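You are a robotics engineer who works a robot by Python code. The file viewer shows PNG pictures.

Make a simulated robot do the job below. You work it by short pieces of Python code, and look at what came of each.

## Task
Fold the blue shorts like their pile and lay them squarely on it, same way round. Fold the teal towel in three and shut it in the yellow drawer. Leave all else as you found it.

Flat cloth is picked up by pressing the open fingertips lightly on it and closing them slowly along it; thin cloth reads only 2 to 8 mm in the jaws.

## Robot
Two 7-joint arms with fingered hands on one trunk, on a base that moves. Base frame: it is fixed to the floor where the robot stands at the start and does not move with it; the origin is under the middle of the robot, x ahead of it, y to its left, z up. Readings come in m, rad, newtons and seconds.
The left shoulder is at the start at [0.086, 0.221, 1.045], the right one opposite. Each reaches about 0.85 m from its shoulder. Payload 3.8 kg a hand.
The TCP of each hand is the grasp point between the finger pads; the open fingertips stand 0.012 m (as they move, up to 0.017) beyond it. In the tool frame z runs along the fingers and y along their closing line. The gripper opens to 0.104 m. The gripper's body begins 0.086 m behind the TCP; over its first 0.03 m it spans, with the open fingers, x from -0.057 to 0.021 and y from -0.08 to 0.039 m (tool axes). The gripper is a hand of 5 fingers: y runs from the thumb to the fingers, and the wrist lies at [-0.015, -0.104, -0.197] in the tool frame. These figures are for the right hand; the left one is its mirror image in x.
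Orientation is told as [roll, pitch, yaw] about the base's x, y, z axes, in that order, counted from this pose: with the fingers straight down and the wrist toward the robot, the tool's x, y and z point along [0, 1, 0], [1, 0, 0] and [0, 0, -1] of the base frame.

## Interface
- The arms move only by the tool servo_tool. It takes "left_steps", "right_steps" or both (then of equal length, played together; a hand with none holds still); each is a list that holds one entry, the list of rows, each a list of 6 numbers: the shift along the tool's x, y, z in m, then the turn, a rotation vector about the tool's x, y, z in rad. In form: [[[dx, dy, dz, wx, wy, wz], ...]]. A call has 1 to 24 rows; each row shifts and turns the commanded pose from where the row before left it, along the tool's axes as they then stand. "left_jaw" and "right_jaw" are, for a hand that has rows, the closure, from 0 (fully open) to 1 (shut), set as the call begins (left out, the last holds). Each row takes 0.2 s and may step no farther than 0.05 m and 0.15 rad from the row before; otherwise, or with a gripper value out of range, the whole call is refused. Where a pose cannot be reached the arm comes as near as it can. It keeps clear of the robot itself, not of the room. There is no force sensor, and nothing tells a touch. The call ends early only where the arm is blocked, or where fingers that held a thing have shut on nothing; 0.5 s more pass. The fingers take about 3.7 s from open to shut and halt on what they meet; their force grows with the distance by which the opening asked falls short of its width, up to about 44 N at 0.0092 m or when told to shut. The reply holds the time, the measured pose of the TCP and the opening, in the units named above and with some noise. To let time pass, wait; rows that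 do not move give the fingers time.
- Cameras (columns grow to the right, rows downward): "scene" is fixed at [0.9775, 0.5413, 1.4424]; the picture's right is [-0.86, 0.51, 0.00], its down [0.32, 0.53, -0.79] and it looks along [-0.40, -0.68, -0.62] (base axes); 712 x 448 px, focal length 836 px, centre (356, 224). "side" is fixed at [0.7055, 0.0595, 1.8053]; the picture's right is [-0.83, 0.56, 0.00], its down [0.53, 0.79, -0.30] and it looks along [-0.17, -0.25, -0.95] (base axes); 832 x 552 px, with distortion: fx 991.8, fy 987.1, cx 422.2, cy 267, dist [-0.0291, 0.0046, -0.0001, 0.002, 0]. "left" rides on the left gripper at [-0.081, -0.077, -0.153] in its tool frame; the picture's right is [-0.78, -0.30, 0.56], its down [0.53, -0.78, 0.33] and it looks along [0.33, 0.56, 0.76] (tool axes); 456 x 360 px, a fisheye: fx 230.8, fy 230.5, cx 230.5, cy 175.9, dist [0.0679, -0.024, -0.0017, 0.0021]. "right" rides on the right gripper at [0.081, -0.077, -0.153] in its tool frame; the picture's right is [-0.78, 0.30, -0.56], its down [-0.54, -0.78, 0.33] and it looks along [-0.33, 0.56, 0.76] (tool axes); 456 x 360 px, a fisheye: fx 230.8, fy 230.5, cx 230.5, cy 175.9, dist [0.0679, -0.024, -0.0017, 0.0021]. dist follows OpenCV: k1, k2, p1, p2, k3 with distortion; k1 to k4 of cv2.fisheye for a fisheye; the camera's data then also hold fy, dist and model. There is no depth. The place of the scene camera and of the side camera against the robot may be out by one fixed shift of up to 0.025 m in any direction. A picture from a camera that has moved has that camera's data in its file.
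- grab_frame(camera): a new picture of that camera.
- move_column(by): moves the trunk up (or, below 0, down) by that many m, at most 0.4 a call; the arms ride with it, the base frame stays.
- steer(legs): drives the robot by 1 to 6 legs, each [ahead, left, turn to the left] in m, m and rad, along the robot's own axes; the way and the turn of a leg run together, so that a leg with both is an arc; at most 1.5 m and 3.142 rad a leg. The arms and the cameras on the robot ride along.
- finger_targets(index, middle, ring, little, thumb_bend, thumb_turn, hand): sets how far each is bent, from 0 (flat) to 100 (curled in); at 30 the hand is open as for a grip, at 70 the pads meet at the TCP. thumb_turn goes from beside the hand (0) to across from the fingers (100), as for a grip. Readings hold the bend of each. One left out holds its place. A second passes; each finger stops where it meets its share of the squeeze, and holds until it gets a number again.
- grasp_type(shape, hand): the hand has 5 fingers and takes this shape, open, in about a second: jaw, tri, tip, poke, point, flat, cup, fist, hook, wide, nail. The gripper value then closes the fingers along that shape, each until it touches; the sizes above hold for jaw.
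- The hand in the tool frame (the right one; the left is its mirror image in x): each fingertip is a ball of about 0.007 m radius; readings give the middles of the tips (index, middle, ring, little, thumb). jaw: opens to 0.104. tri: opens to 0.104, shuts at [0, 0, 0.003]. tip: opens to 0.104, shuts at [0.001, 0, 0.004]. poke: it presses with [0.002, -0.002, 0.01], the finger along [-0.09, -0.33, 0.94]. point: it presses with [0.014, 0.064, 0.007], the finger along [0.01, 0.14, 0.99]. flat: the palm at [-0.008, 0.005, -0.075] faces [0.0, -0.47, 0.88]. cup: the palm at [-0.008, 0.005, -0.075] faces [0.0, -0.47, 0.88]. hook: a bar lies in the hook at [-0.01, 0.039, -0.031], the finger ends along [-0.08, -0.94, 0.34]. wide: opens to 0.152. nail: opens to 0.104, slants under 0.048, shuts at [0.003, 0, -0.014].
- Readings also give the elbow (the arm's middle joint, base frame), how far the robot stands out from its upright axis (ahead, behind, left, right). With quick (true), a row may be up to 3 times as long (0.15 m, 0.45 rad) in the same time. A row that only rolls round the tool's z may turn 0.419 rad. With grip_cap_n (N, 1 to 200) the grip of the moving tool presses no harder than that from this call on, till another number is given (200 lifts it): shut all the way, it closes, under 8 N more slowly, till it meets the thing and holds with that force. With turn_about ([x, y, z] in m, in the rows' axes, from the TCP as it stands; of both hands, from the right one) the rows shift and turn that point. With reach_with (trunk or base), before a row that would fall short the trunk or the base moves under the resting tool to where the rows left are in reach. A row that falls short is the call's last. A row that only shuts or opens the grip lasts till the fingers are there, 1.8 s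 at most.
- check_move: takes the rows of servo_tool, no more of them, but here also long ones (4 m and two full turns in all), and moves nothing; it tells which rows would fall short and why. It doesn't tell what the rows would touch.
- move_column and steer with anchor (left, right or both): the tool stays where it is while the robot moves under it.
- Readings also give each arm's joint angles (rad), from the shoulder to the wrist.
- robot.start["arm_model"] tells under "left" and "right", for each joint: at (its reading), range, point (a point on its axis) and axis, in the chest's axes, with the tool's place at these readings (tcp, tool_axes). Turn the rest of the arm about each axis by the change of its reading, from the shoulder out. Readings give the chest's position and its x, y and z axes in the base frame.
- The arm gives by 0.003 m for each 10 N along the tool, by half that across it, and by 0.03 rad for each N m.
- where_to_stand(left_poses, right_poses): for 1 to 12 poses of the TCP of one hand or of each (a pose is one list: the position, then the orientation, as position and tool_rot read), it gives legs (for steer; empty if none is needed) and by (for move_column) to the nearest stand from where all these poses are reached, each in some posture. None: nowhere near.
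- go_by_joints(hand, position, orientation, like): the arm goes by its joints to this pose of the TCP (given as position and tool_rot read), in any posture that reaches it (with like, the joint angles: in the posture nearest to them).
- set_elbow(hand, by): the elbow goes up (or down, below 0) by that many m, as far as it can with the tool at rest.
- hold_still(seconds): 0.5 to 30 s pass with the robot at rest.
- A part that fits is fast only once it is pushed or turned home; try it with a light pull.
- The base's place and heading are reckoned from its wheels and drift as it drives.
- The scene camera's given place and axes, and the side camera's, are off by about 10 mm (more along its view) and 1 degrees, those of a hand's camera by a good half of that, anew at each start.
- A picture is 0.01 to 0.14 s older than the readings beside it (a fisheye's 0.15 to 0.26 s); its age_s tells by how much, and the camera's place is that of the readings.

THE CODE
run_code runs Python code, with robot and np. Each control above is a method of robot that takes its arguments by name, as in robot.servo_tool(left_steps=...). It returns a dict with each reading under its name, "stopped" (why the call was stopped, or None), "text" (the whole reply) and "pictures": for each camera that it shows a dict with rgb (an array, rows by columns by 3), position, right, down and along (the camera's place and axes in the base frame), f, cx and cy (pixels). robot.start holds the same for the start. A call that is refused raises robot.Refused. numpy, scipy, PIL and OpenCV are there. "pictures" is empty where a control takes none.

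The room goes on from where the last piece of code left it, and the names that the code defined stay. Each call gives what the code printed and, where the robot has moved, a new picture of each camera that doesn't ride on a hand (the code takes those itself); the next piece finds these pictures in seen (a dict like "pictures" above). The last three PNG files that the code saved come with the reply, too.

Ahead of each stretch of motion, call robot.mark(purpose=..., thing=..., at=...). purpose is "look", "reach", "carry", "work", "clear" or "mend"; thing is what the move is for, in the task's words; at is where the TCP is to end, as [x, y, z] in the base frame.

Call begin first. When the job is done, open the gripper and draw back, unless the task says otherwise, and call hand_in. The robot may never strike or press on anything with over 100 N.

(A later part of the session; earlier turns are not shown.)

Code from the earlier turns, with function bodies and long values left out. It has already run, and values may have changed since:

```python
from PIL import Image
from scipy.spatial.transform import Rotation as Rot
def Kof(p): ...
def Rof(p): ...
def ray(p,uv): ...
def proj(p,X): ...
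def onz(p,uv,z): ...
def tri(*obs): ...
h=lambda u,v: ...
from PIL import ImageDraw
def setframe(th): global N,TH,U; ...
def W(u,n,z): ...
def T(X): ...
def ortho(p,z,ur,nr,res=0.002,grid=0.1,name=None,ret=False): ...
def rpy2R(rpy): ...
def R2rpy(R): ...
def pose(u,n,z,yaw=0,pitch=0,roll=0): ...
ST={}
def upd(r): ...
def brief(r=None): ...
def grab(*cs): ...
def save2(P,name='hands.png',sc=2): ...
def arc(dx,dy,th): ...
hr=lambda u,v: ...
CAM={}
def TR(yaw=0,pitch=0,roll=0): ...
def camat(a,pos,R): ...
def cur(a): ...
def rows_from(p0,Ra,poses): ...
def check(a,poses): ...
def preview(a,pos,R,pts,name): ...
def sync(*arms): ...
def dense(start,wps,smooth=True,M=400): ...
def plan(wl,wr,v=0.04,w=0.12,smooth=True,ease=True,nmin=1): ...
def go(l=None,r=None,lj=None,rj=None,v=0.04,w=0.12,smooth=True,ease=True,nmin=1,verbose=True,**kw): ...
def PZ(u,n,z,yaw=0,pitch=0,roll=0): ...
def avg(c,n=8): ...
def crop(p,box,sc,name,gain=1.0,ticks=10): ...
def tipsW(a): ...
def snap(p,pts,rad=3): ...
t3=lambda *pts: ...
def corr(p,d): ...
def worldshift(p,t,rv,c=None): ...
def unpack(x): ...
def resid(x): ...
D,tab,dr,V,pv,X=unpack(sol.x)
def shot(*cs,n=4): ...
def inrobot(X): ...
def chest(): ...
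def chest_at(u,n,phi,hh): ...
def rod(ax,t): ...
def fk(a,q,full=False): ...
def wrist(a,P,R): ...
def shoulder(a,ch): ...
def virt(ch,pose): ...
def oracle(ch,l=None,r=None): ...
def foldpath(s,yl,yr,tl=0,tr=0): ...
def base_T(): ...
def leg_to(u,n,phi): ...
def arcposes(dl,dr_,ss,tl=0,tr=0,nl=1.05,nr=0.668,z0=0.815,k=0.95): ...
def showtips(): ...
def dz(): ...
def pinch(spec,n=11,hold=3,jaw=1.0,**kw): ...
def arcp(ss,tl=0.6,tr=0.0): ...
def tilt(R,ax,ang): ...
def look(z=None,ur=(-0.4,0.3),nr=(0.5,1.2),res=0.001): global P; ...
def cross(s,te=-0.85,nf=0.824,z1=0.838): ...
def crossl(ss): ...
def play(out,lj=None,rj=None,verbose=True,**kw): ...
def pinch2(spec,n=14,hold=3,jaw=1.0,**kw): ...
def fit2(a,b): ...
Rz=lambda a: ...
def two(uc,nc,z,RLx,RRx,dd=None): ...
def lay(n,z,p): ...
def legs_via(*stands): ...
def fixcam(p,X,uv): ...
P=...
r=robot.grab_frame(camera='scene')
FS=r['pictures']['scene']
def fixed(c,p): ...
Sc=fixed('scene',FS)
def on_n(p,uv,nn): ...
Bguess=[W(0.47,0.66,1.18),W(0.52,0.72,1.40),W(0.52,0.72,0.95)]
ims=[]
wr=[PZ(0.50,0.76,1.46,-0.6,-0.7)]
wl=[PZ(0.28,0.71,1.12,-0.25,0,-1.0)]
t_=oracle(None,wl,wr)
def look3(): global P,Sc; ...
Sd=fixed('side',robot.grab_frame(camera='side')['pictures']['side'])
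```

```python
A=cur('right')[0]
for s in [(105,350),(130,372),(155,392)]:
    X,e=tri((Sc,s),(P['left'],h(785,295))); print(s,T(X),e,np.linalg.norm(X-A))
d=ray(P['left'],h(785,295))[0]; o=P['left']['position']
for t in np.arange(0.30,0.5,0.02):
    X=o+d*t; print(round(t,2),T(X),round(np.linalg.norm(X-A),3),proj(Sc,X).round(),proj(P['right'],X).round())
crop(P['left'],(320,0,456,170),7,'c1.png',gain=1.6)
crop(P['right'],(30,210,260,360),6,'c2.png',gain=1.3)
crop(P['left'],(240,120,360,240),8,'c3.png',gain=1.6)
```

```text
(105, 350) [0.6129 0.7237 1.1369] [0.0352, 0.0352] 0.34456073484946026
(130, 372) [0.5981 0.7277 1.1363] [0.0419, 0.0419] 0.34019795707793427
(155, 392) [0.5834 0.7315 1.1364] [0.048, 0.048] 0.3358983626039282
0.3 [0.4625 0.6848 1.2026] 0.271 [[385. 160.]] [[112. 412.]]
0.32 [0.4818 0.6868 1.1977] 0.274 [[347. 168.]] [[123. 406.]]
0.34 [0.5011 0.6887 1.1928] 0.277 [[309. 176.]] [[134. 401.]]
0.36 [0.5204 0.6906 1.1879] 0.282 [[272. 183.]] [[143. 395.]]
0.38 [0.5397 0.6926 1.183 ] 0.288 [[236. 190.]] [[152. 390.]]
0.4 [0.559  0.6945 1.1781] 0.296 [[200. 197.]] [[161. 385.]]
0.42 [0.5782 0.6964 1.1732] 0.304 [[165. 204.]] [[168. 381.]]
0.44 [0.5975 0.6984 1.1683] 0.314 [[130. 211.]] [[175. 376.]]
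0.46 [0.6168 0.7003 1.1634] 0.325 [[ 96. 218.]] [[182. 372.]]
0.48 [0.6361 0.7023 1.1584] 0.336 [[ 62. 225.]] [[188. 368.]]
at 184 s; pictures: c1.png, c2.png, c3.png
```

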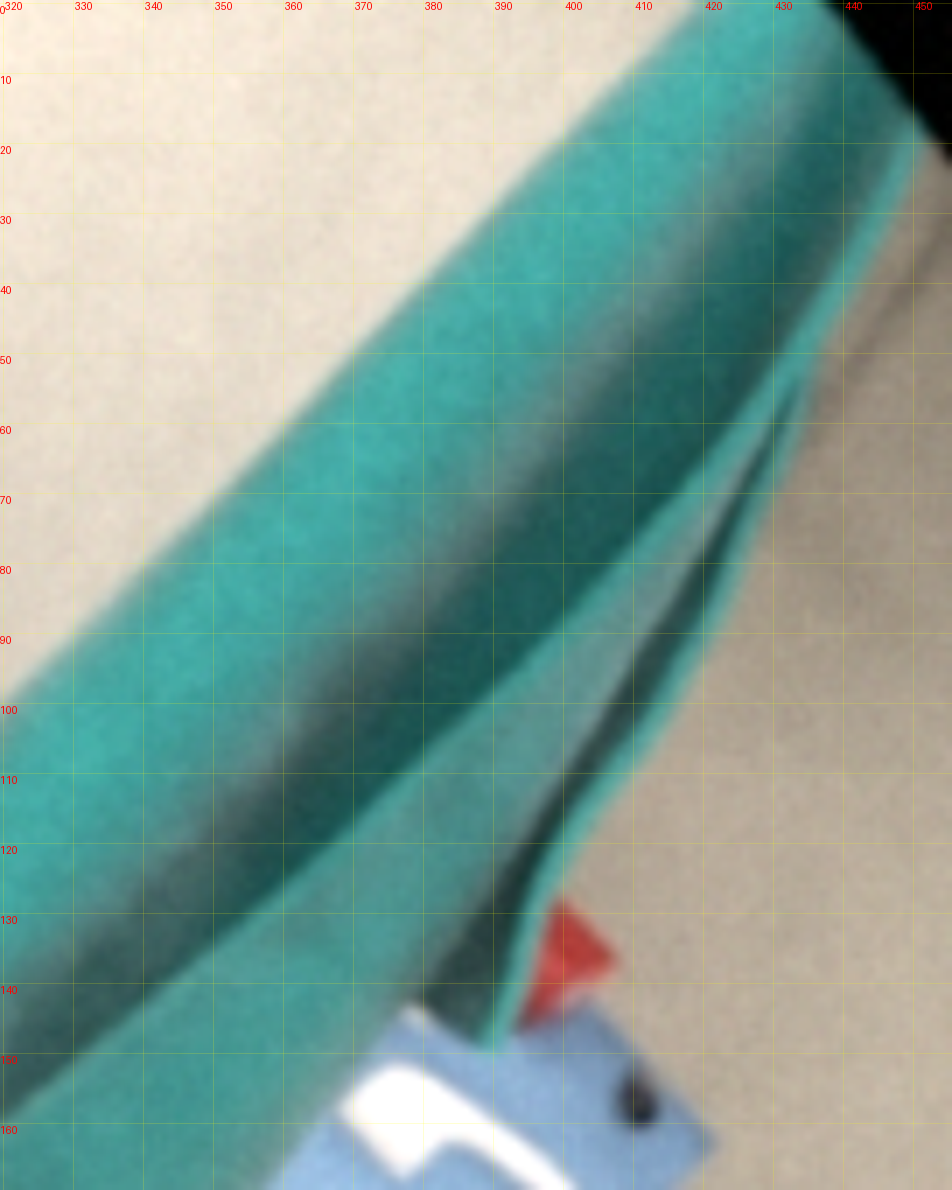

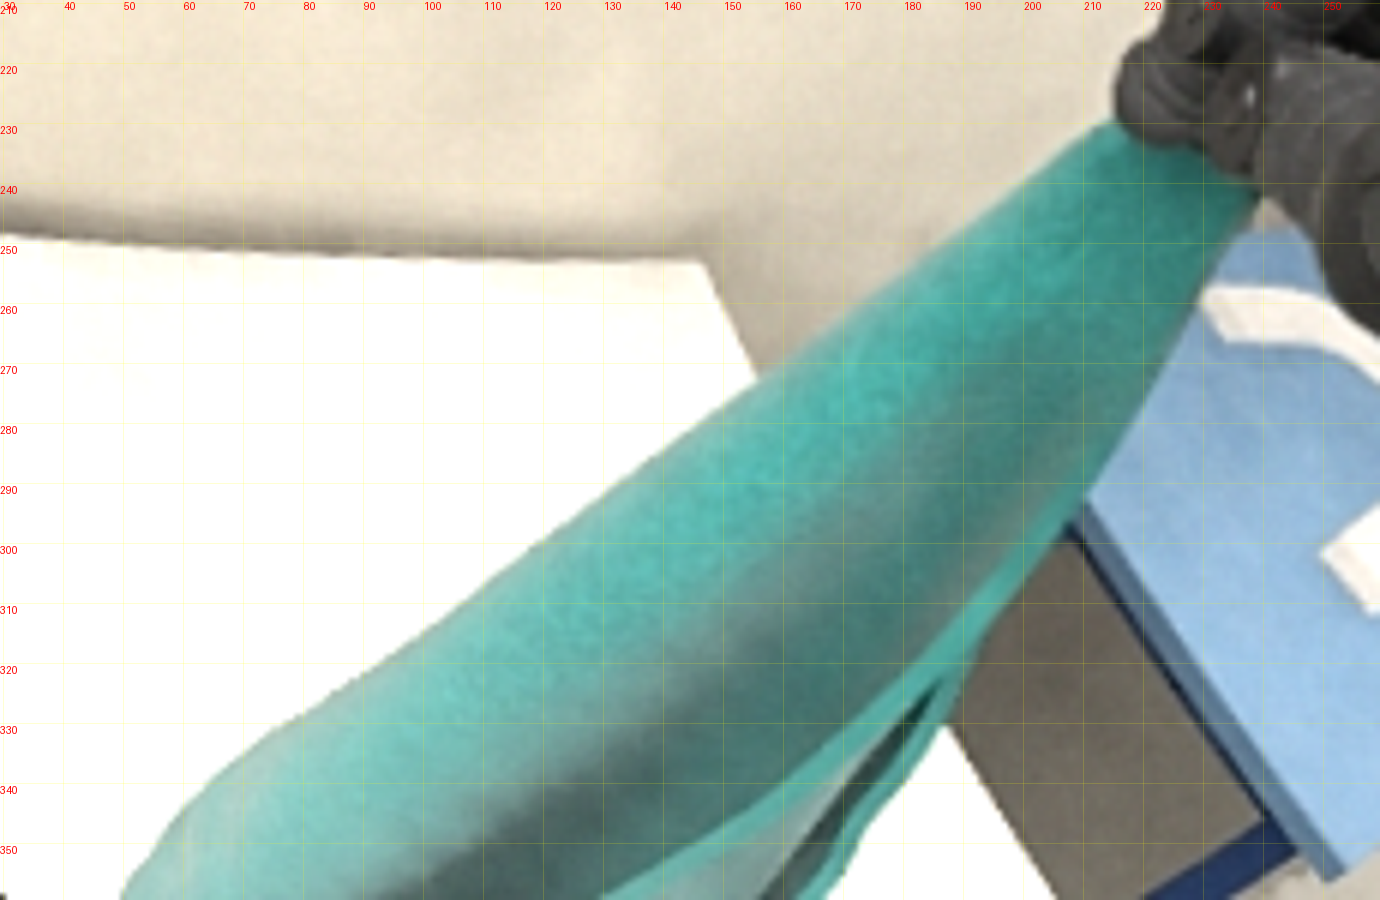

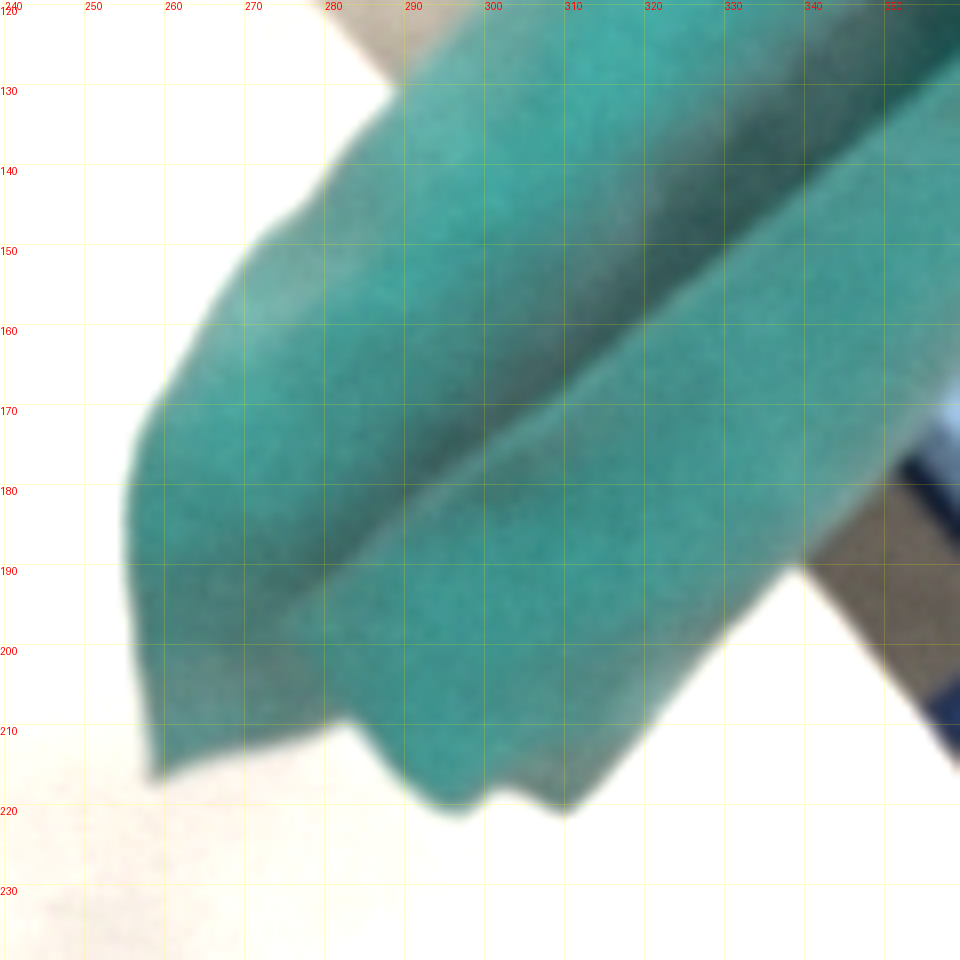

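```python
bx,by,bh=ST['robot x, y, heading']
RB=Rot.from_euler('z',bh).as_matrix(); OB=np.array([bx,by,0.])
def WB(x,y,z): return OB+RB@np.array([x,y,z])
def B_(X): return ((np.array(X)-OB)@RB).round(4)
def RP(x,y,z,yaw=0,pitch=0,roll=0): return (WB(x,y,z),rpy2R([roll,pitch,bh+yaw]))
print(B_(cur('right')[0]),B_(cur('left')[0]))
am=robot.start['arm_model']
for a in am:
    try: print(a,[ (j['range']) for j in am[a]['joints']])
    except Exception as e: print(a,am[a] if a=='left' else '')
for y in(-0.2,-0.12,-0.05):
  for yaw in(-0.6,-0.8,-1.0):
    for pit in(-0.7,-0.4):
        t=oracle(None,r=[RP(0.55,y,1.46,yaw,pit)])
        print(y,yaw,pit,t[:230].replace('\n',' | '))
```

```text
[ 0.5392 -0.2161  1.4609] [ 0.4354 -0.0145  1.1204]
left {'at': [1.41983, 0.56566, -0.91735, 1.8689, 0.74368, -1.70868, 0.93235], 'range': [[-1.15192, 2.96706], [-0.40143, 2.56563], [-2.56563, 2.56563], [0.03491, 2.51327], [-2.86234, 2.86234], [-2.00713, 2.00713], [-3.00197, 3.00197]], 'point': [[0.0396, 0.1521, 0.0002], [0.0396, 0.2212, 0.0002], [0.1128, 0.2681, -0.0109], [0.2985, 0.3579, -0.0209], [0.3522, 0.2834, 0.038], [0.4067, 0.1054, 0.1608], [0.4503, 0.1052, 0.1273]], 'axis': [[0.0, -1.0, 0.0001], [0.15, 0.0, 0.9887], [-0.8347, -0.536, 0.1267], [0.203, -0.5133, -0.8339], [-0.2442, 0.7982, -0.5508], [-0.4925, -0.5913, -0.6386], [-0.7938, 0.0045, 0.6082]], 'slides': [False, False, False, False, False, False, False], 'tcp': [0.56, 0.0896, -0.0013], 'tool_axes': [[0.007, 1.0, 0.0018], [0.9634, -0.0073, 0.268], [0.268, -0.0001, -0.9634]]}
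right 
-0.2 -0.6 -0.7 every row is in reach
-0.2 -0.6 -0.4 every row is in reach
-0.2 -0.8 -0.7 every row is in reach
-0.2 -0.8 -0.4 every row is in reach
-0.2 -1.0 -0.7 every row is in reach
-0.2 -1.0 -0.4 every row is in reach
-0.12 -0.6 -0.7 every row is in reach
-0.12 -0.6 -0.4 every row is in reach
-0.12 -0.8 -0.7 every row is in reach
-0.12 -0.8 -0.4 right hand would fall short: row 1 (row 1: the arm is stretched; short by 0.005 m and 0.017 rad; the last pose is in reach with the trunk moved by 0.1 m; with reach_with the robot looks for a place from which the rows are in reach
-0.12 -1.0 -0.7 every row is in reach
-0.12 -1.0 -0.4 right hand would fall short: row 1 (row 1: the arm is stretched; short by 0.018 m and 0.122 rad; the last pose is in reach with the trunk moved by 0.2 m; with reach_with the robot looks for a place from which the rows are in reach
-0.05 -0.6 -0.7 every row is in reach
-0.05 -0.6 -0.4 right hand would fall short: row 1 (row 1: the arm is stretched; short by 0.012 m and 0.035 rad; the last pose is in reach with the trunk moved by 0.15 m; with reach_with the robot looks for a place from which the rows are in reac
-0.05 -0.8 -0.7 every row is in reach
-0.05 -0.8 -0.4 right hand would fall short: row 1 (row 1: the arm is stretched; short by 0.033 m and 0.105 rad; the last pose is in reach with the trunk moved by 0.2 m; with reach_with the robot looks for a place from which the rows are in reach
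-0.05 -1.0 -0.7 right hand would fall short: row 1 (row 1: the arm is stretched; short by 0.022 m and 0.087 rad; the last pose is in reach with the trunk moved by 0.2 m; with reach_with the robot looks for a place from which the rows are in reach
-0.05 -1.0 -0.4 right hand would fall short: row 1 (row 1: the arm is stretched; short by 0.049 m and 0.209 rad; the last pose is in reach with the trunk moved by 0.15 m; with reach_with the robot looks for a place from which the rows are in reac
at 184 s; pictures: scene, side
```

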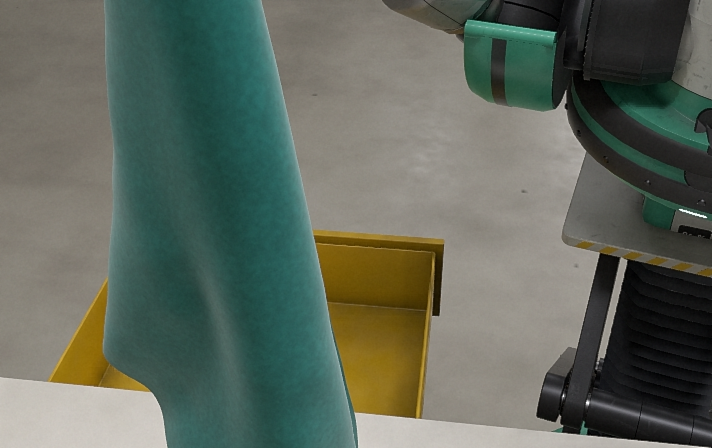

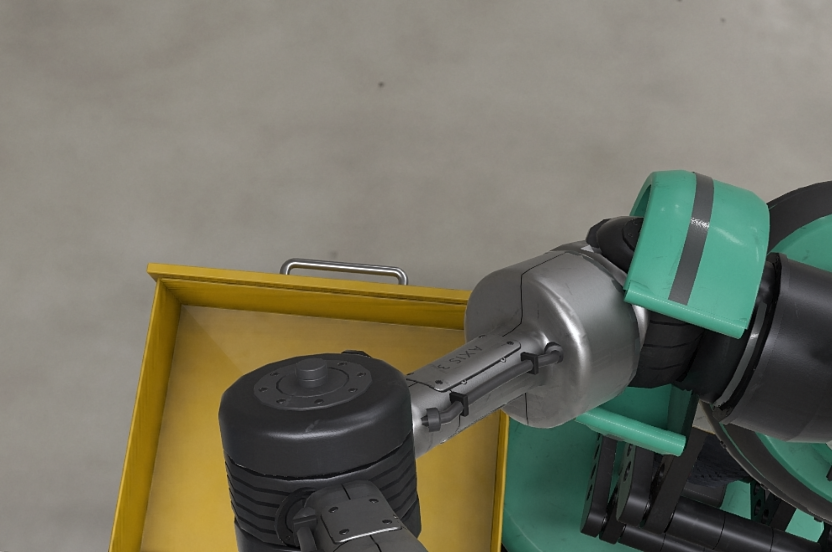

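```python
def okk(t): return 'OK' if 'every row' in t else t[:200].replace('\n',' | ')
for (x,y,z,yaw,pit) in[(0.62,-0.17,1.45,-0.9,-0.8),(0.60,-0.17,1.45,-0.9,-0.8),(0.60,-0.2,1.45,-1.0,-0.8),(0.62,-0.2,1.45,-0.9,-0.8),(0.62,-0.22,1.45,-1.0,-0.8),(0.6,-0.14,1.45,-0.8,-0.8)]:
    Rp=RP(x,y,z,yaw,pit)
    print('R',x,y,yaw,okk(oracle(None,r=[Rp])))
    d=yaw+0.35; c,s=np.cos(d),np.sin(d)
    Bx,By=x+c*-0.045-s*-0.08,y+s*-0.045+c*-0.08
    for ly in(0.6,0.85):
        R_=rpy2R([-1.2,0,bh+ly]); z_=R_[:,2]
        g=WB(Bx,By,z-0.26)+0.03*z_
        pre=g-0.09*z_
        print('    L',round(Bx,3),round(By,3),ly,'wrist pre',B_(wrist('left',pre,R_)),okk(oracle(None,l=[(pre,R_),(g,R_)],r=[Rp,Rp])))
```

```text
R 0.62 -0.17 -0.9 OK
    L 0.54 -0.215 0.6 wrist pre [ 0.3157 -0.0712  1.2691] OK
    L 0.54 -0.215 0.85 wrist pre [ 0.2871 -0.1311  1.2691] OK
R 0.6 -0.17 -0.9 OK
    L 0.52 -0.215 0.6 wrist pre [ 0.2957 -0.0712  1.2691] OK
    L 0.52 -0.215 0.85 wrist pre [ 0.2671 -0.1311  1.2691] left hand would fall short: row 2 (row 2: the arm would meet the other arm; short by 0.084 m and 0.0 rad; another posture of the arm reaches the last pose; with reach_with the robot looks for a place 
R 0.6 -0.2 -1.0 OK
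    L 0.516 -0.236 0.6 wrist pre [ 0.2916 -0.093   1.2691] OK
    L 0.516 -0.236 0.85 wrist pre [ 0.2631 -0.1529  1.2691] left hand would fall short: row 1, 2 (row 1: the arm would meet the other arm; short by 0.01 m and 0.035 rad; another posture of the arm reaches the last pose; with reach_with the robot looks for a pl
R 0.62 -0.2 -0.9 OK
    L 0.54 -0.245 0.6 wrist pre [ 0.3157 -0.1012  1.2691] OK
    L 0.54 -0.245 0.85 wrist pre [ 0.2871 -0.1611  1.2691] left hand would fall short: row 1, 2 (row 1: the arm would meet the other arm; short by 0.012 m and 0.052 rad; another posture of the arm reaches the last pose; with reach_with the robot looks for a p
R 0.62 -0.22 -1.0 OK
    L 0.536 -0.256 0.6 wrist pre [ 0.3116 -0.113   1.2691] OK
    L 0.536 -0.256 0.85 wrist pre [ 0.2831 -0.1729  1.2691] left hand would fall short: row 1 (row 1: the arm would meet the other arm; short by 0.011 m and 0.035 rad; another posture of the arm reaches the last pose; with reach_with the robot looks for a plac
R 0.6 -0.14 -0.8 OK
    L 0.525 -0.192 0.6 wrist pre [ 0.3005 -0.049   1.2691] OK
    L 0.525 -0.192 0.85 wrist pre [ 0.272  -0.1089  1.2691] OK
at 184 s; pictures: scene, side
```

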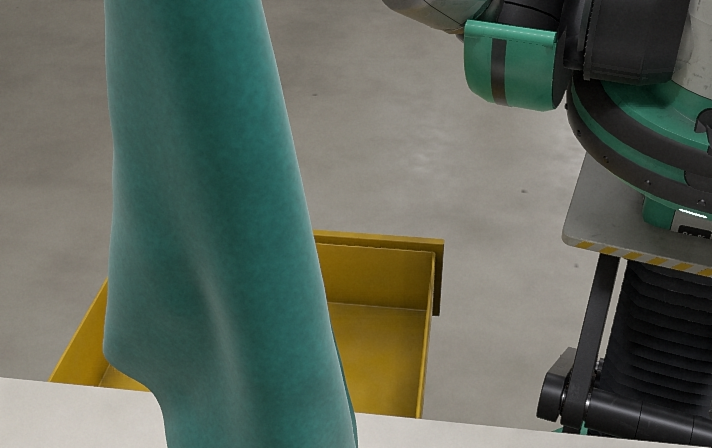

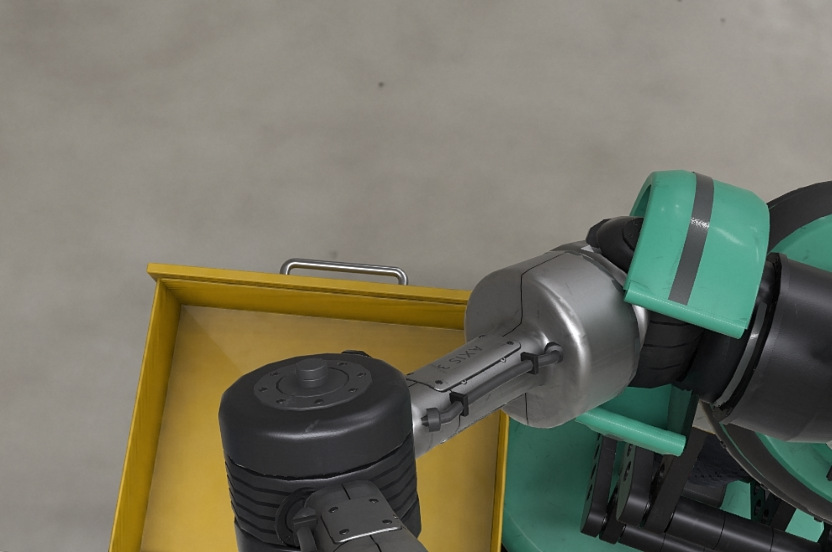

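```python
sync()
Rp=RP(0.61,-0.145,1.46,-0.92,-0.78); Lp=RP(0.425,-0.03,1.17,0.3,0,-1.1)
print(okk(oracle(None,l=[Lp],r=[Rp])))
robot.mark(purpose='reach',thing='teal towel, second corner',at=[float(v) for v in Lp[0]])
go(l=[Lp],r=[Rp],v=0.015,w=0.07)
robot.hold_still(seconds=1.0)
look3()
Image.fromarray(Sc['rgb']).save('sc.png')
crop(P['left'],(230,0,456,260),4,'c1.png',gain=1.5)
```

```text
OK
t 186.3 stopped None base [0.306, 0.1253, 0.628] baseT [0.1565 0.2913] chest [0.1607 0.3069 1.1377]
  left [0.292  0.6947 1.1703] rpy [-1.107   0.      0.0462] w 0.0745 elbow [-0.1472  0.6665  1.064 ] q [1.358, 0.679, -0.784, 2.457, 0.777, -1.449, 2.176]
  right [0.4498 0.8442 1.4603] rpy [-0.002  -0.782  -1.1718] w 0.0 elbow [0.3633 0.5103 1.324 ] q [2.463, -0.159, -1.443, 0.443, 0.417, -1.754, 0.949]
  err left [-0.0003 -0.0004  0.0003] [-0.0042 -0.0056  0.    ]
  err right [-0.0002 -0.0012  0.0003] [-0.0019 -0.0015  0.0006]
at 190 s; pictures: scene, side, hands.png, sc.png, c1.png
```

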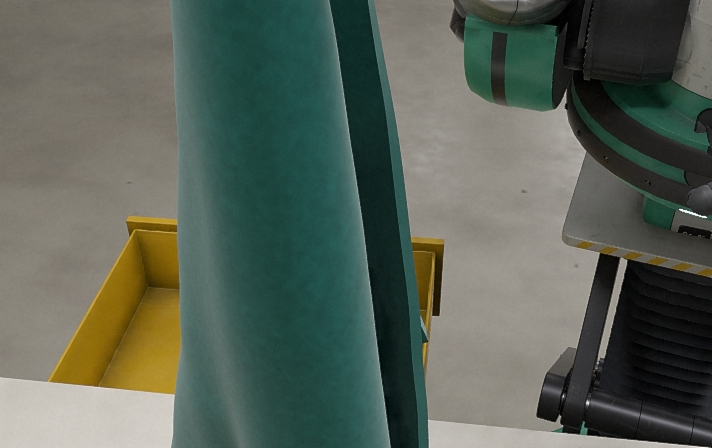

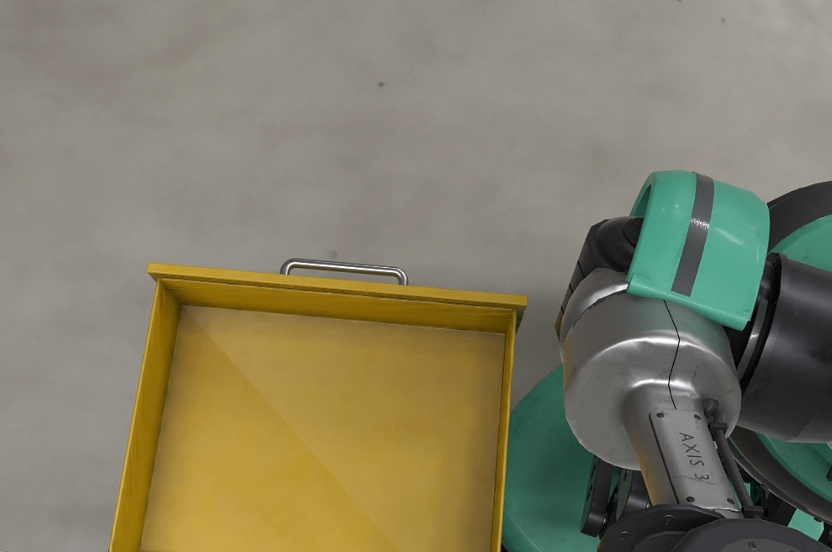

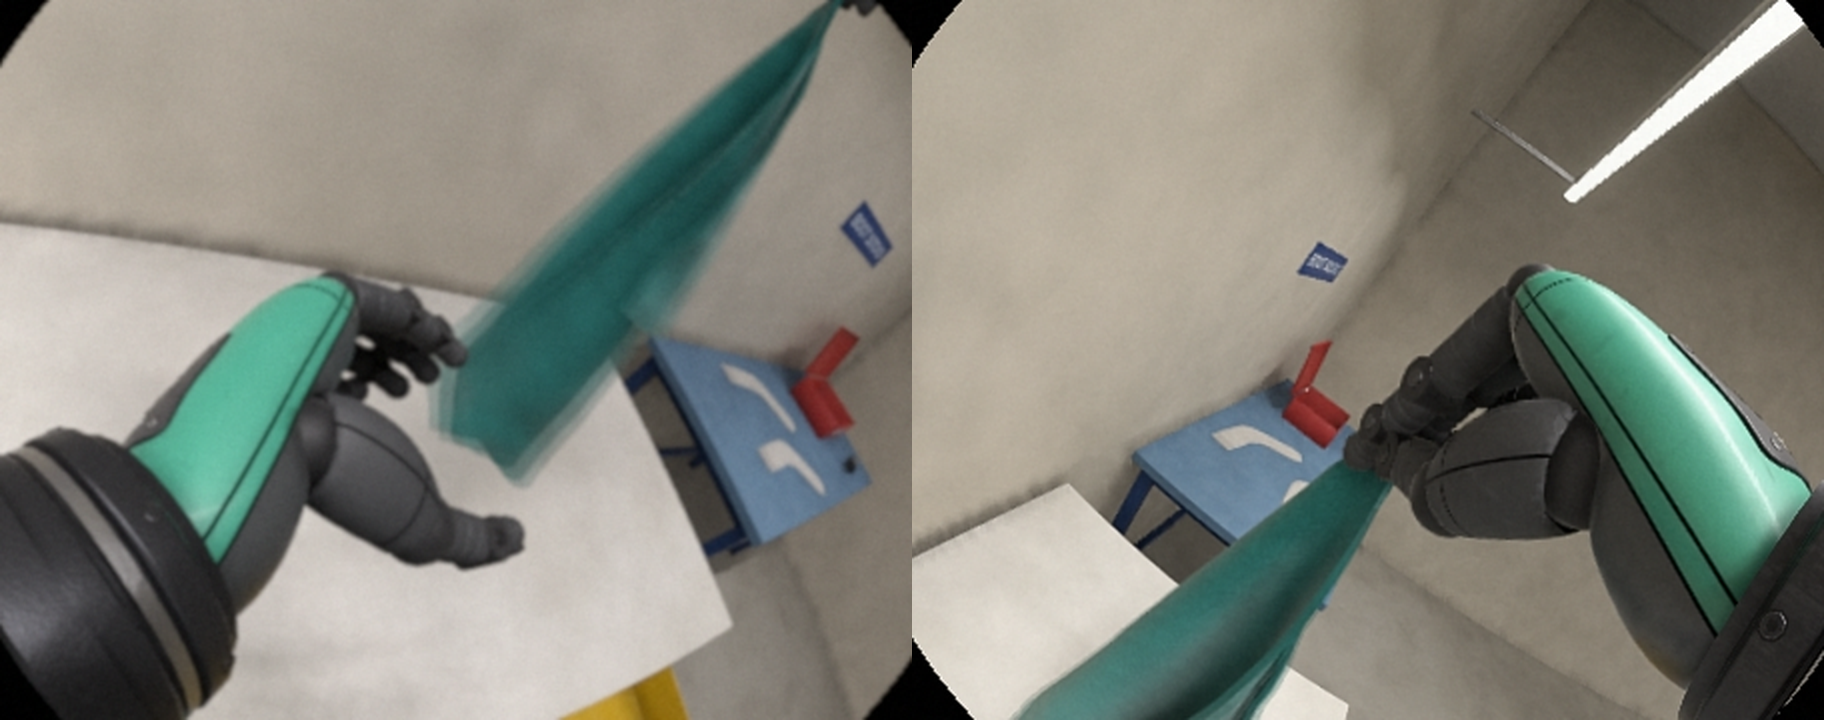

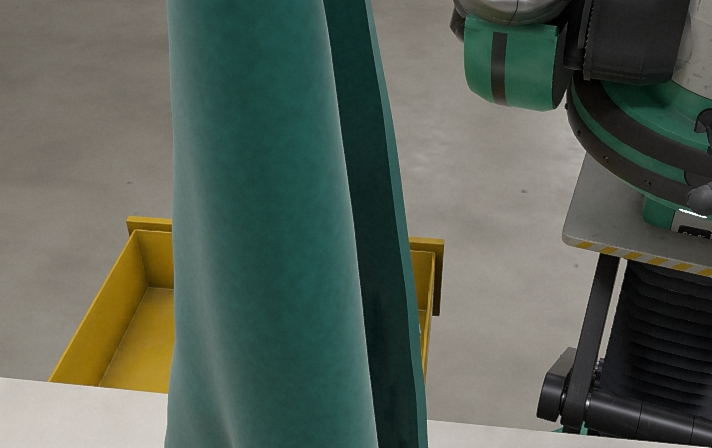

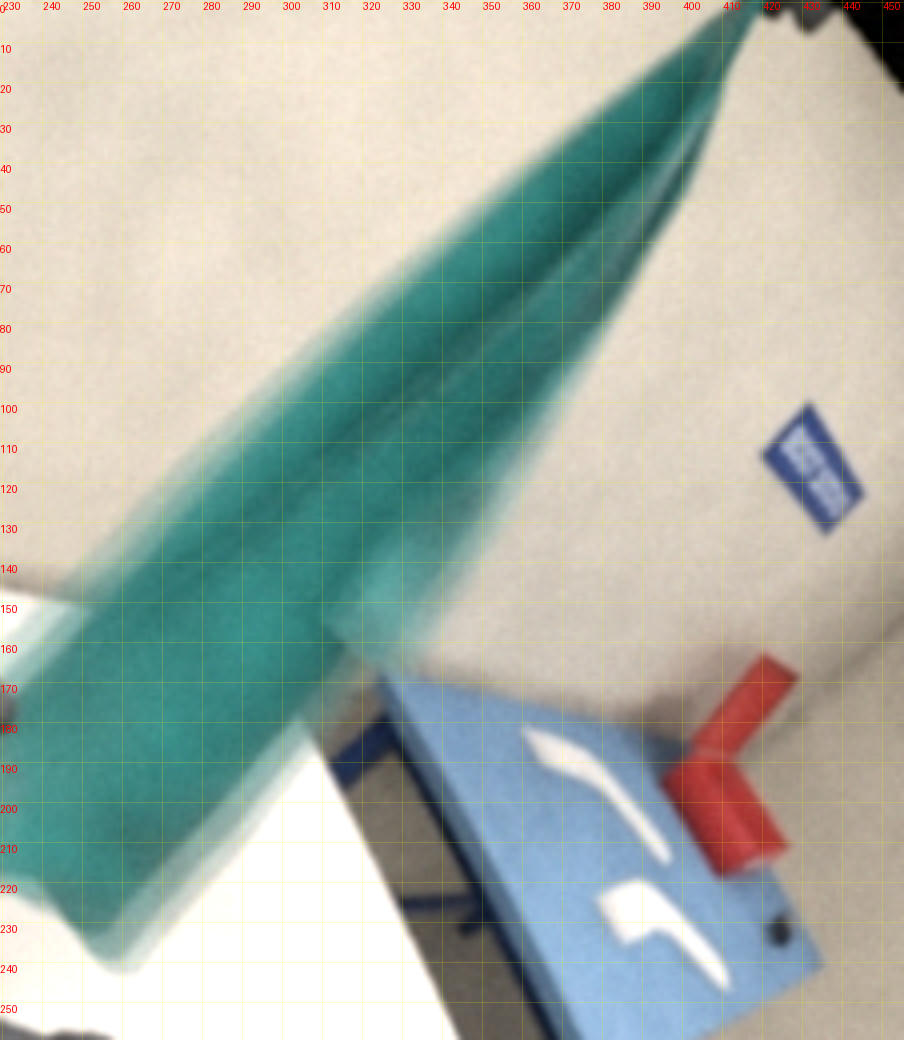

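```python
upd(robot.hold_still(seconds=3.0))
fr=[shot('left',n=1)['left'] for i in range(4)]
ims=[np.array(crop(f,(270,80,390,200),4,'t.png',gain=1.7)) for f in fr]
import os; os.remove('t.png')
Image.fromarray(np.vstack([np.hstack(ims[:2]),np.hstack(ims[2:])])).save('c1.png')
look3()
```

```text
at 198 s; pictures: scene, side, c1.png, hands.png
```

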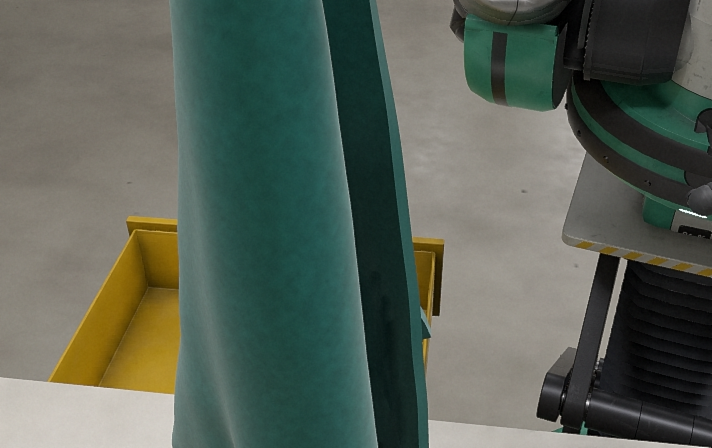

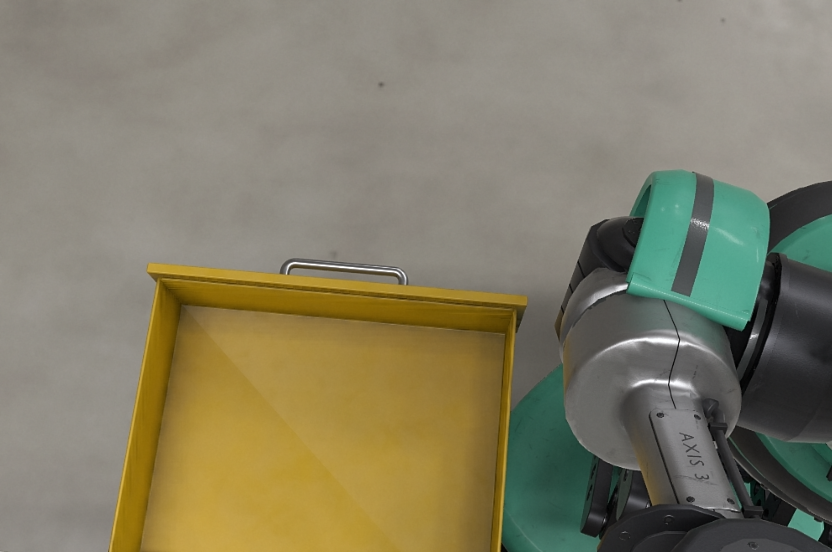

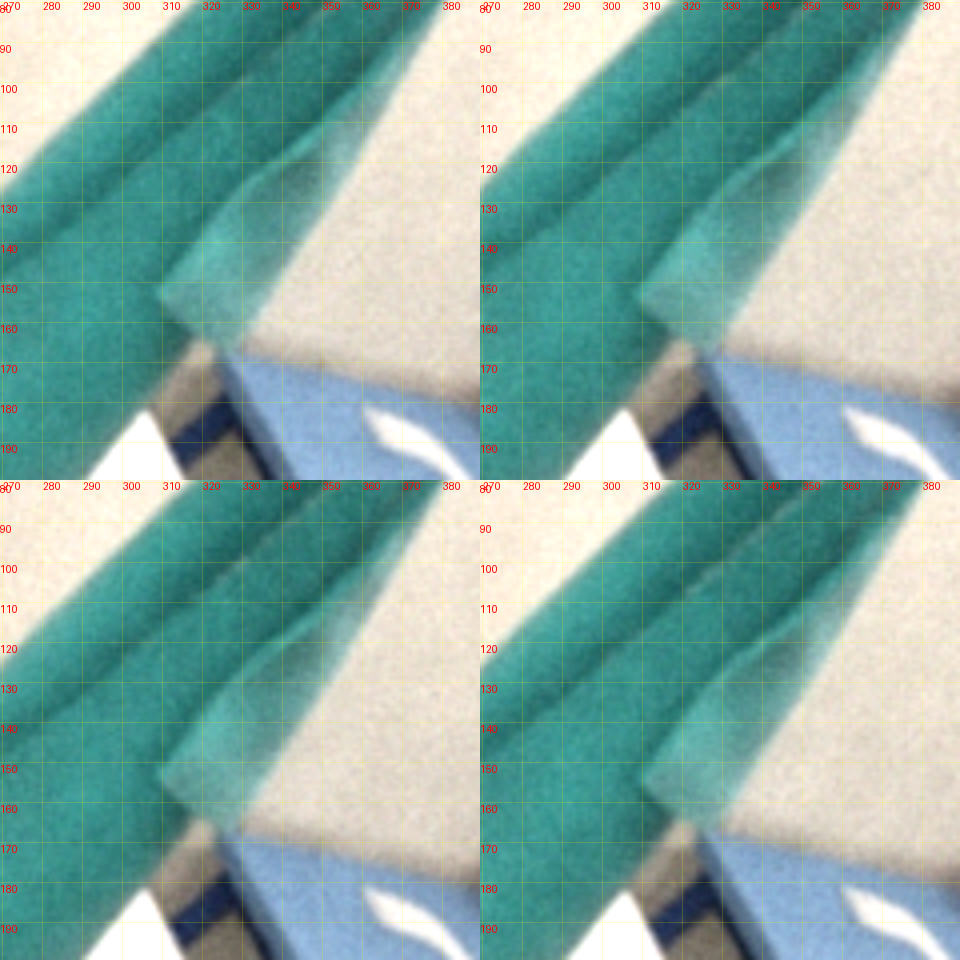

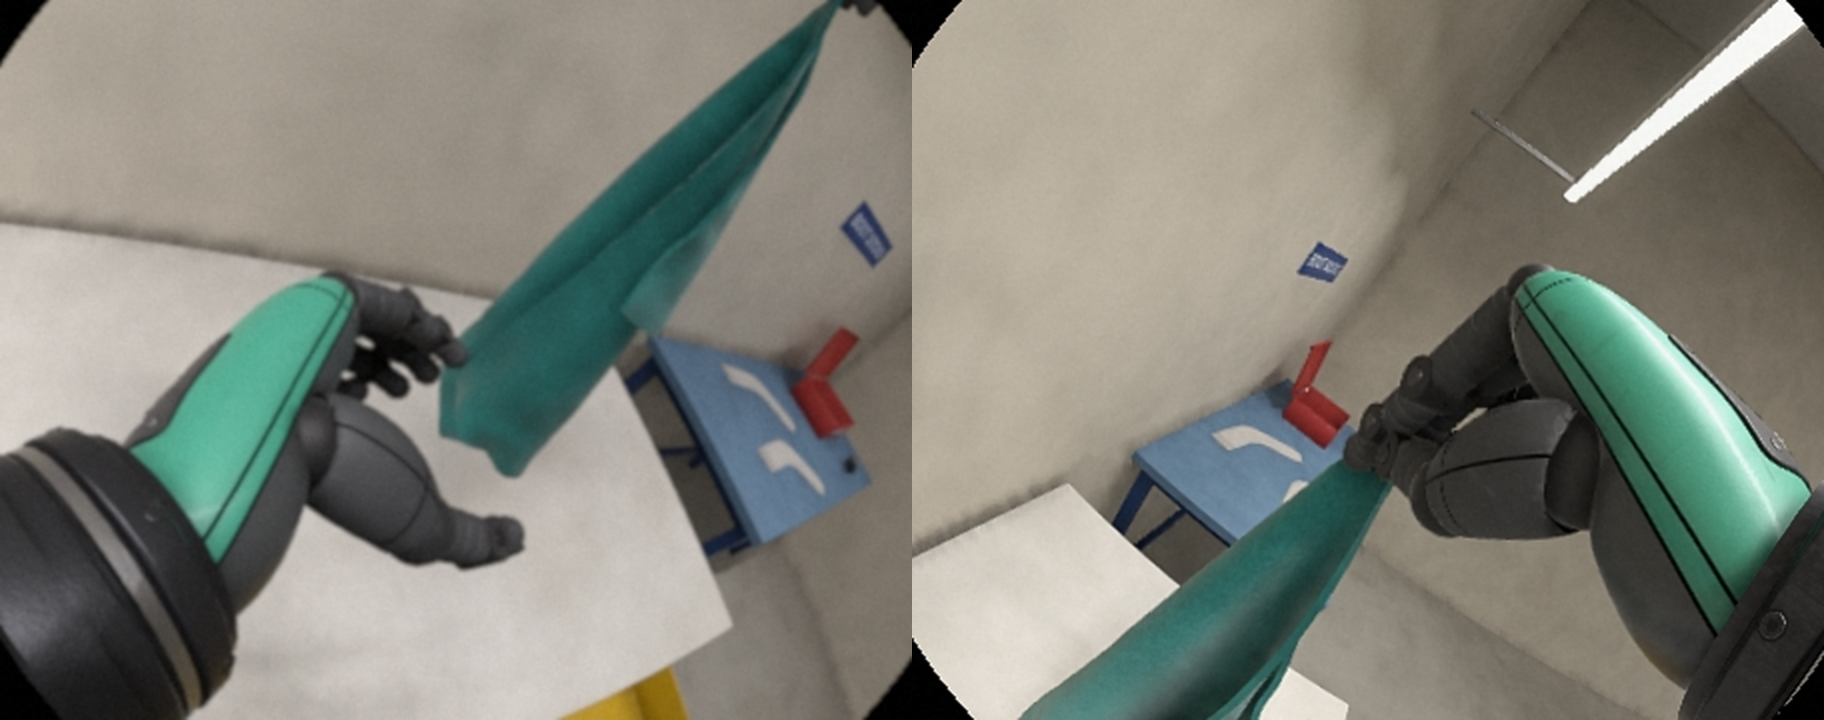

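```python
A=cur('right')[0]
crop(Sc,(380,280,460,370),10,'c2.png',gain=1.6)
crop(P['left'],(290,90,380,180),10,'c1.png',gain=1.7)
X,e=tri((Sc,(430,338)),(P['left'],(310,153))); print(T(X),B_(X),e,np.linalg.norm(X-A))
o=P['left']['position']; print('cam',B_(o))
for uv in[(310,153),(326,167),(332,124)]:
    d=ray(P['left'],uv)[0]
    for t in np.arange(0.24,0.40,0.03):
        X=o+d*t; print(uv,round(t,2),B_(X),round(np.linalg.norm(X-A),3),proj(Sc,X).round())
PB1=P['left']
```

```text
[0.4338 0.7874 1.1853] [ 0.5499 -0.1438  1.1853] [0.0016, 0.0016] 0.2808695248687546
cam [0.3192 0.0491 1.3151]
(310, 153) 0.24 [ 0.4879 -0.0932  1.2207] 0.273 [[590. 210.]]
(310, 153) 0.27 [ 0.5089 -0.1109  1.2089] 0.272 [[534. 251.]]
(310, 153) 0.3 [ 0.53   -0.1287  1.197 ] 0.275 [[478. 293.]]
(310, 153) 0.33 [ 0.5511 -0.1465  1.1852] 0.281 [[421. 335.]]
(310, 153) 0.36 [ 0.5722 -0.1643  1.1734] 0.289 [[362. 378.]]
(310, 153) 0.39 [ 0.5933 -0.1821  1.1616] 0.301 [[303. 422.]]
(326, 167) 0.24 [ 0.4736 -0.1092  1.2218] 0.276 [[559. 182.]]
(326, 167) 0.27 [ 0.493  -0.129   1.2102] 0.276 [[502. 218.]]
(326, 167) 0.3 [ 0.5123 -0.1487  1.1985] 0.279 [[445. 254.]]
(326, 167) 0.33 [ 0.5316 -0.1685  1.1868] 0.285 [[387. 290.]]
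(326, 167) 0.36 [ 0.5509 -0.1883  1.1752] 0.294 [[329. 326.]]
(326, 167) 0.39 [ 0.5702 -0.2081  1.1635] 0.305 [[271. 362.]]
(332, 124) 0.24 [ 0.4989 -0.0983  1.2552] 0.237 [[586. 153.]]
(332, 124) 0.27 [ 0.5214 -0.1167  1.2477] 0.231 [[525. 189.]]
(332, 124) 0.3 [ 0.5438 -0.1351  1.2402] 0.229 [[461. 227.]]
(332, 124) 0.33 [ 0.5663 -0.1535  1.2327] 0.231 [[395. 266.]]
(332, 124) 0.36 [ 0.5888 -0.172   1.2252] 0.237 [[325. 307.]]
(332, 124) 0.39 [ 0.6112 -0.1904  1.2177] 0.246 [[253. 350.]]
at 198 s; pictures: c2.png, c1.png
```

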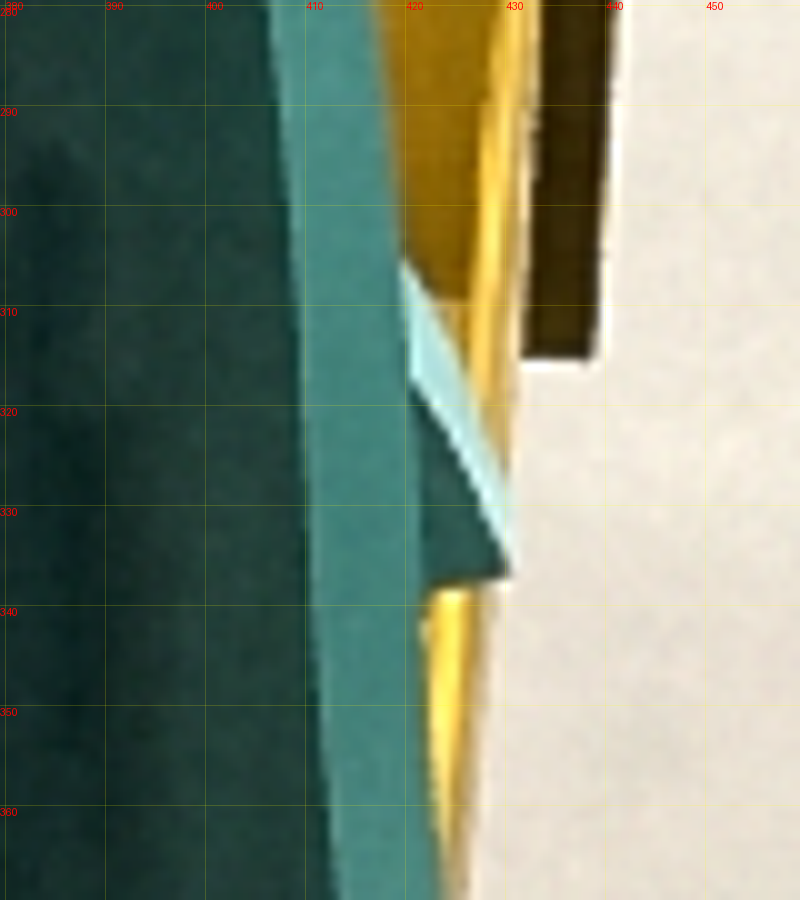

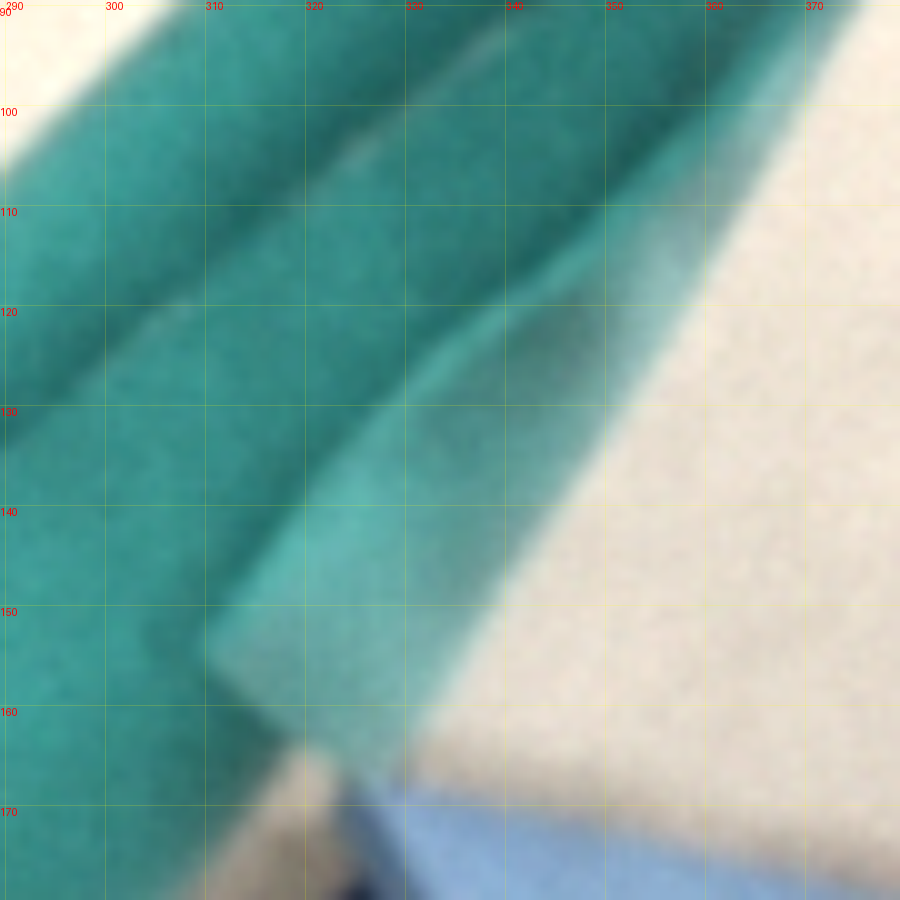

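```python
Bc,_=tri((Sc,(430,335)),(P['left'],(310,154)))
def planeN(p,a,b): d=ray(p,[a,b]); n=np.cross(d[0],d[1]); return n/np.linalg.norm(n)
n1=planeN(Sc,(430,337),(421,338.6)); n2=planeN(P['left'],(310,155),(319,164)); d=np.cross(n1,n2); d/=np.linalg.norm(d); print('BC dir',d@RB)
n1=planeN(Sc,(430,337),(420.5,317.5)); n2=planeN(P['left'],(310,154),(320,141)); d=np.cross(n1,n2); d/=np.linalg.norm(d); print('BA dir',d@RB)
# D edge: intersect left rays with the plane of the scene edge
nS=planeN(Sc,(407,220),(419,400))
for uv in[(290,134),(300,125),(310,117.5),(325,105),(340,93)]:
    dd=ray(P['left'],uv)[0]; t=nS@(Sc['position']-o)/(nS@dd); X=o+t*dd; print(uv,B_(X),proj(Sc,X).round())
print(B_(Bc),B_(A))
# silhouettes
for uv in[(318,164),(306,180)]:
    dd=ray(P['left'],uv)[0]
    print(uv,[B_(o+t*dd).round(3).tolist() for t in(0.35,0.38,0.41,0.44)])
print(ST['left_fingertips'])
```

```text
BC dir [ 0.241  -0.9048 -0.3511]
BA dir [ 0.3423 -0.1746  0.9232]
(290, 134) [ 0.5966 -0.1303  1.1757] [[422. 444.]]
(300, 125) [ 0.5948 -0.1329  1.1972] [[419. 402.]]
(310, 117.5) [ 0.5915 -0.1359  1.2162] [[416. 357.]]
(325, 105) [ 0.588  -0.1398  1.2445] [[412. 289.]]
(340, 93) [ 0.5842 -0.1436  1.2709] [[407. 218.]]
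[ 0.5484 -0.1441  1.1849] [ 0.6094 -0.145   1.4598]
(318, 164) [[0.551, -0.172, 1.174], [0.571, -0.191, 1.162], [0.591, -0.21, 1.15], [0.611, -0.229, 1.138]]
(306, 180) [[0.539, -0.166, 1.148], [0.558, -0.185, 1.134], [0.576, -0.203, 1.119], [0.595, -0.222, 1.105]]
[[-0.006, 0.0429, 0.0034], [0.0108, 0.0443, 0.0038], [0.0278, 0.0439, -0.0001], [0.0423, 0.0448, -0.0134], [0.0001, -0.0448, 0.0029]]
at 198 s; pictures: none, as the robot has not moved
```

```python
def segd(X,a,b):
    t=np.clip((X-a)@(b-a)/((b-a)@(b-a)),0,1); return np.linalg.norm(X-(a+t*(b-a)))
eR=np.array(ST['right_elbow']); wR=wrist('right',*cur('right')); print(B_(eR),B_(wR))
BA=RB@np.array([0.33,-0.17,0.925]); BC=RB@np.array([0.22,-0.91,-0.35])
G=Bc+0.032*BA+0.029*BC; print('G',B_(G))
for roll in(-1.2,-1.35,-1.5):
    for pit in(0,0.12):
        R_=rpy2R([roll,pit,bh+0.18]); g=G-0.012*R_[:,1]
        out=[]
        for s in(0,0.06):
            p=g-s*R_[:,2]; c=p+R_@CAM['left'][0]; out+= [round(segd(c,eR,wR),3),round(segd(wrist('left',p,R_),eR,wR),3)]
        print(roll,pit,out,okk(oracle(None,l=[(g-0.06*R_[:,2],R_),(g,R_)])))
c=P['left']['position']; print('now',segd(c,eR,wR))
```

```text
[ 0.2645 -0.1465  1.3239] [0.4686 0.015  1.5263]
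G [ 0.5653 -0.1759  1.2044]
-1.2 0 [np.float64(0.128), np.float64(0.175), np.float64(0.109), np.float64(0.184)] OK
-1.2 0.12 [np.float64(0.134), np.float64(0.168), np.float64(0.114), np.float64(0.178)] OK
-1.35 0 [np.float64(0.138), np.float64(0.2), np.float64(0.135), np.float64(0.217)] OK
-1.35 0.12 [np.float64(0.141), np.float64(0.191), np.float64(0.136), np.float64(0.209)] OK
-1.5 0 [np.float64(0.154), np.float64(0.224), np.float64(0.164), np.float64(0.248)] OK
-1.5 0.12 [np.float64(0.154), np.float64(0.213), np.float64(0.162), np.float64(0.238)] OK
now 0.16086441270039034
at 198 s; pictures: scene, side
```

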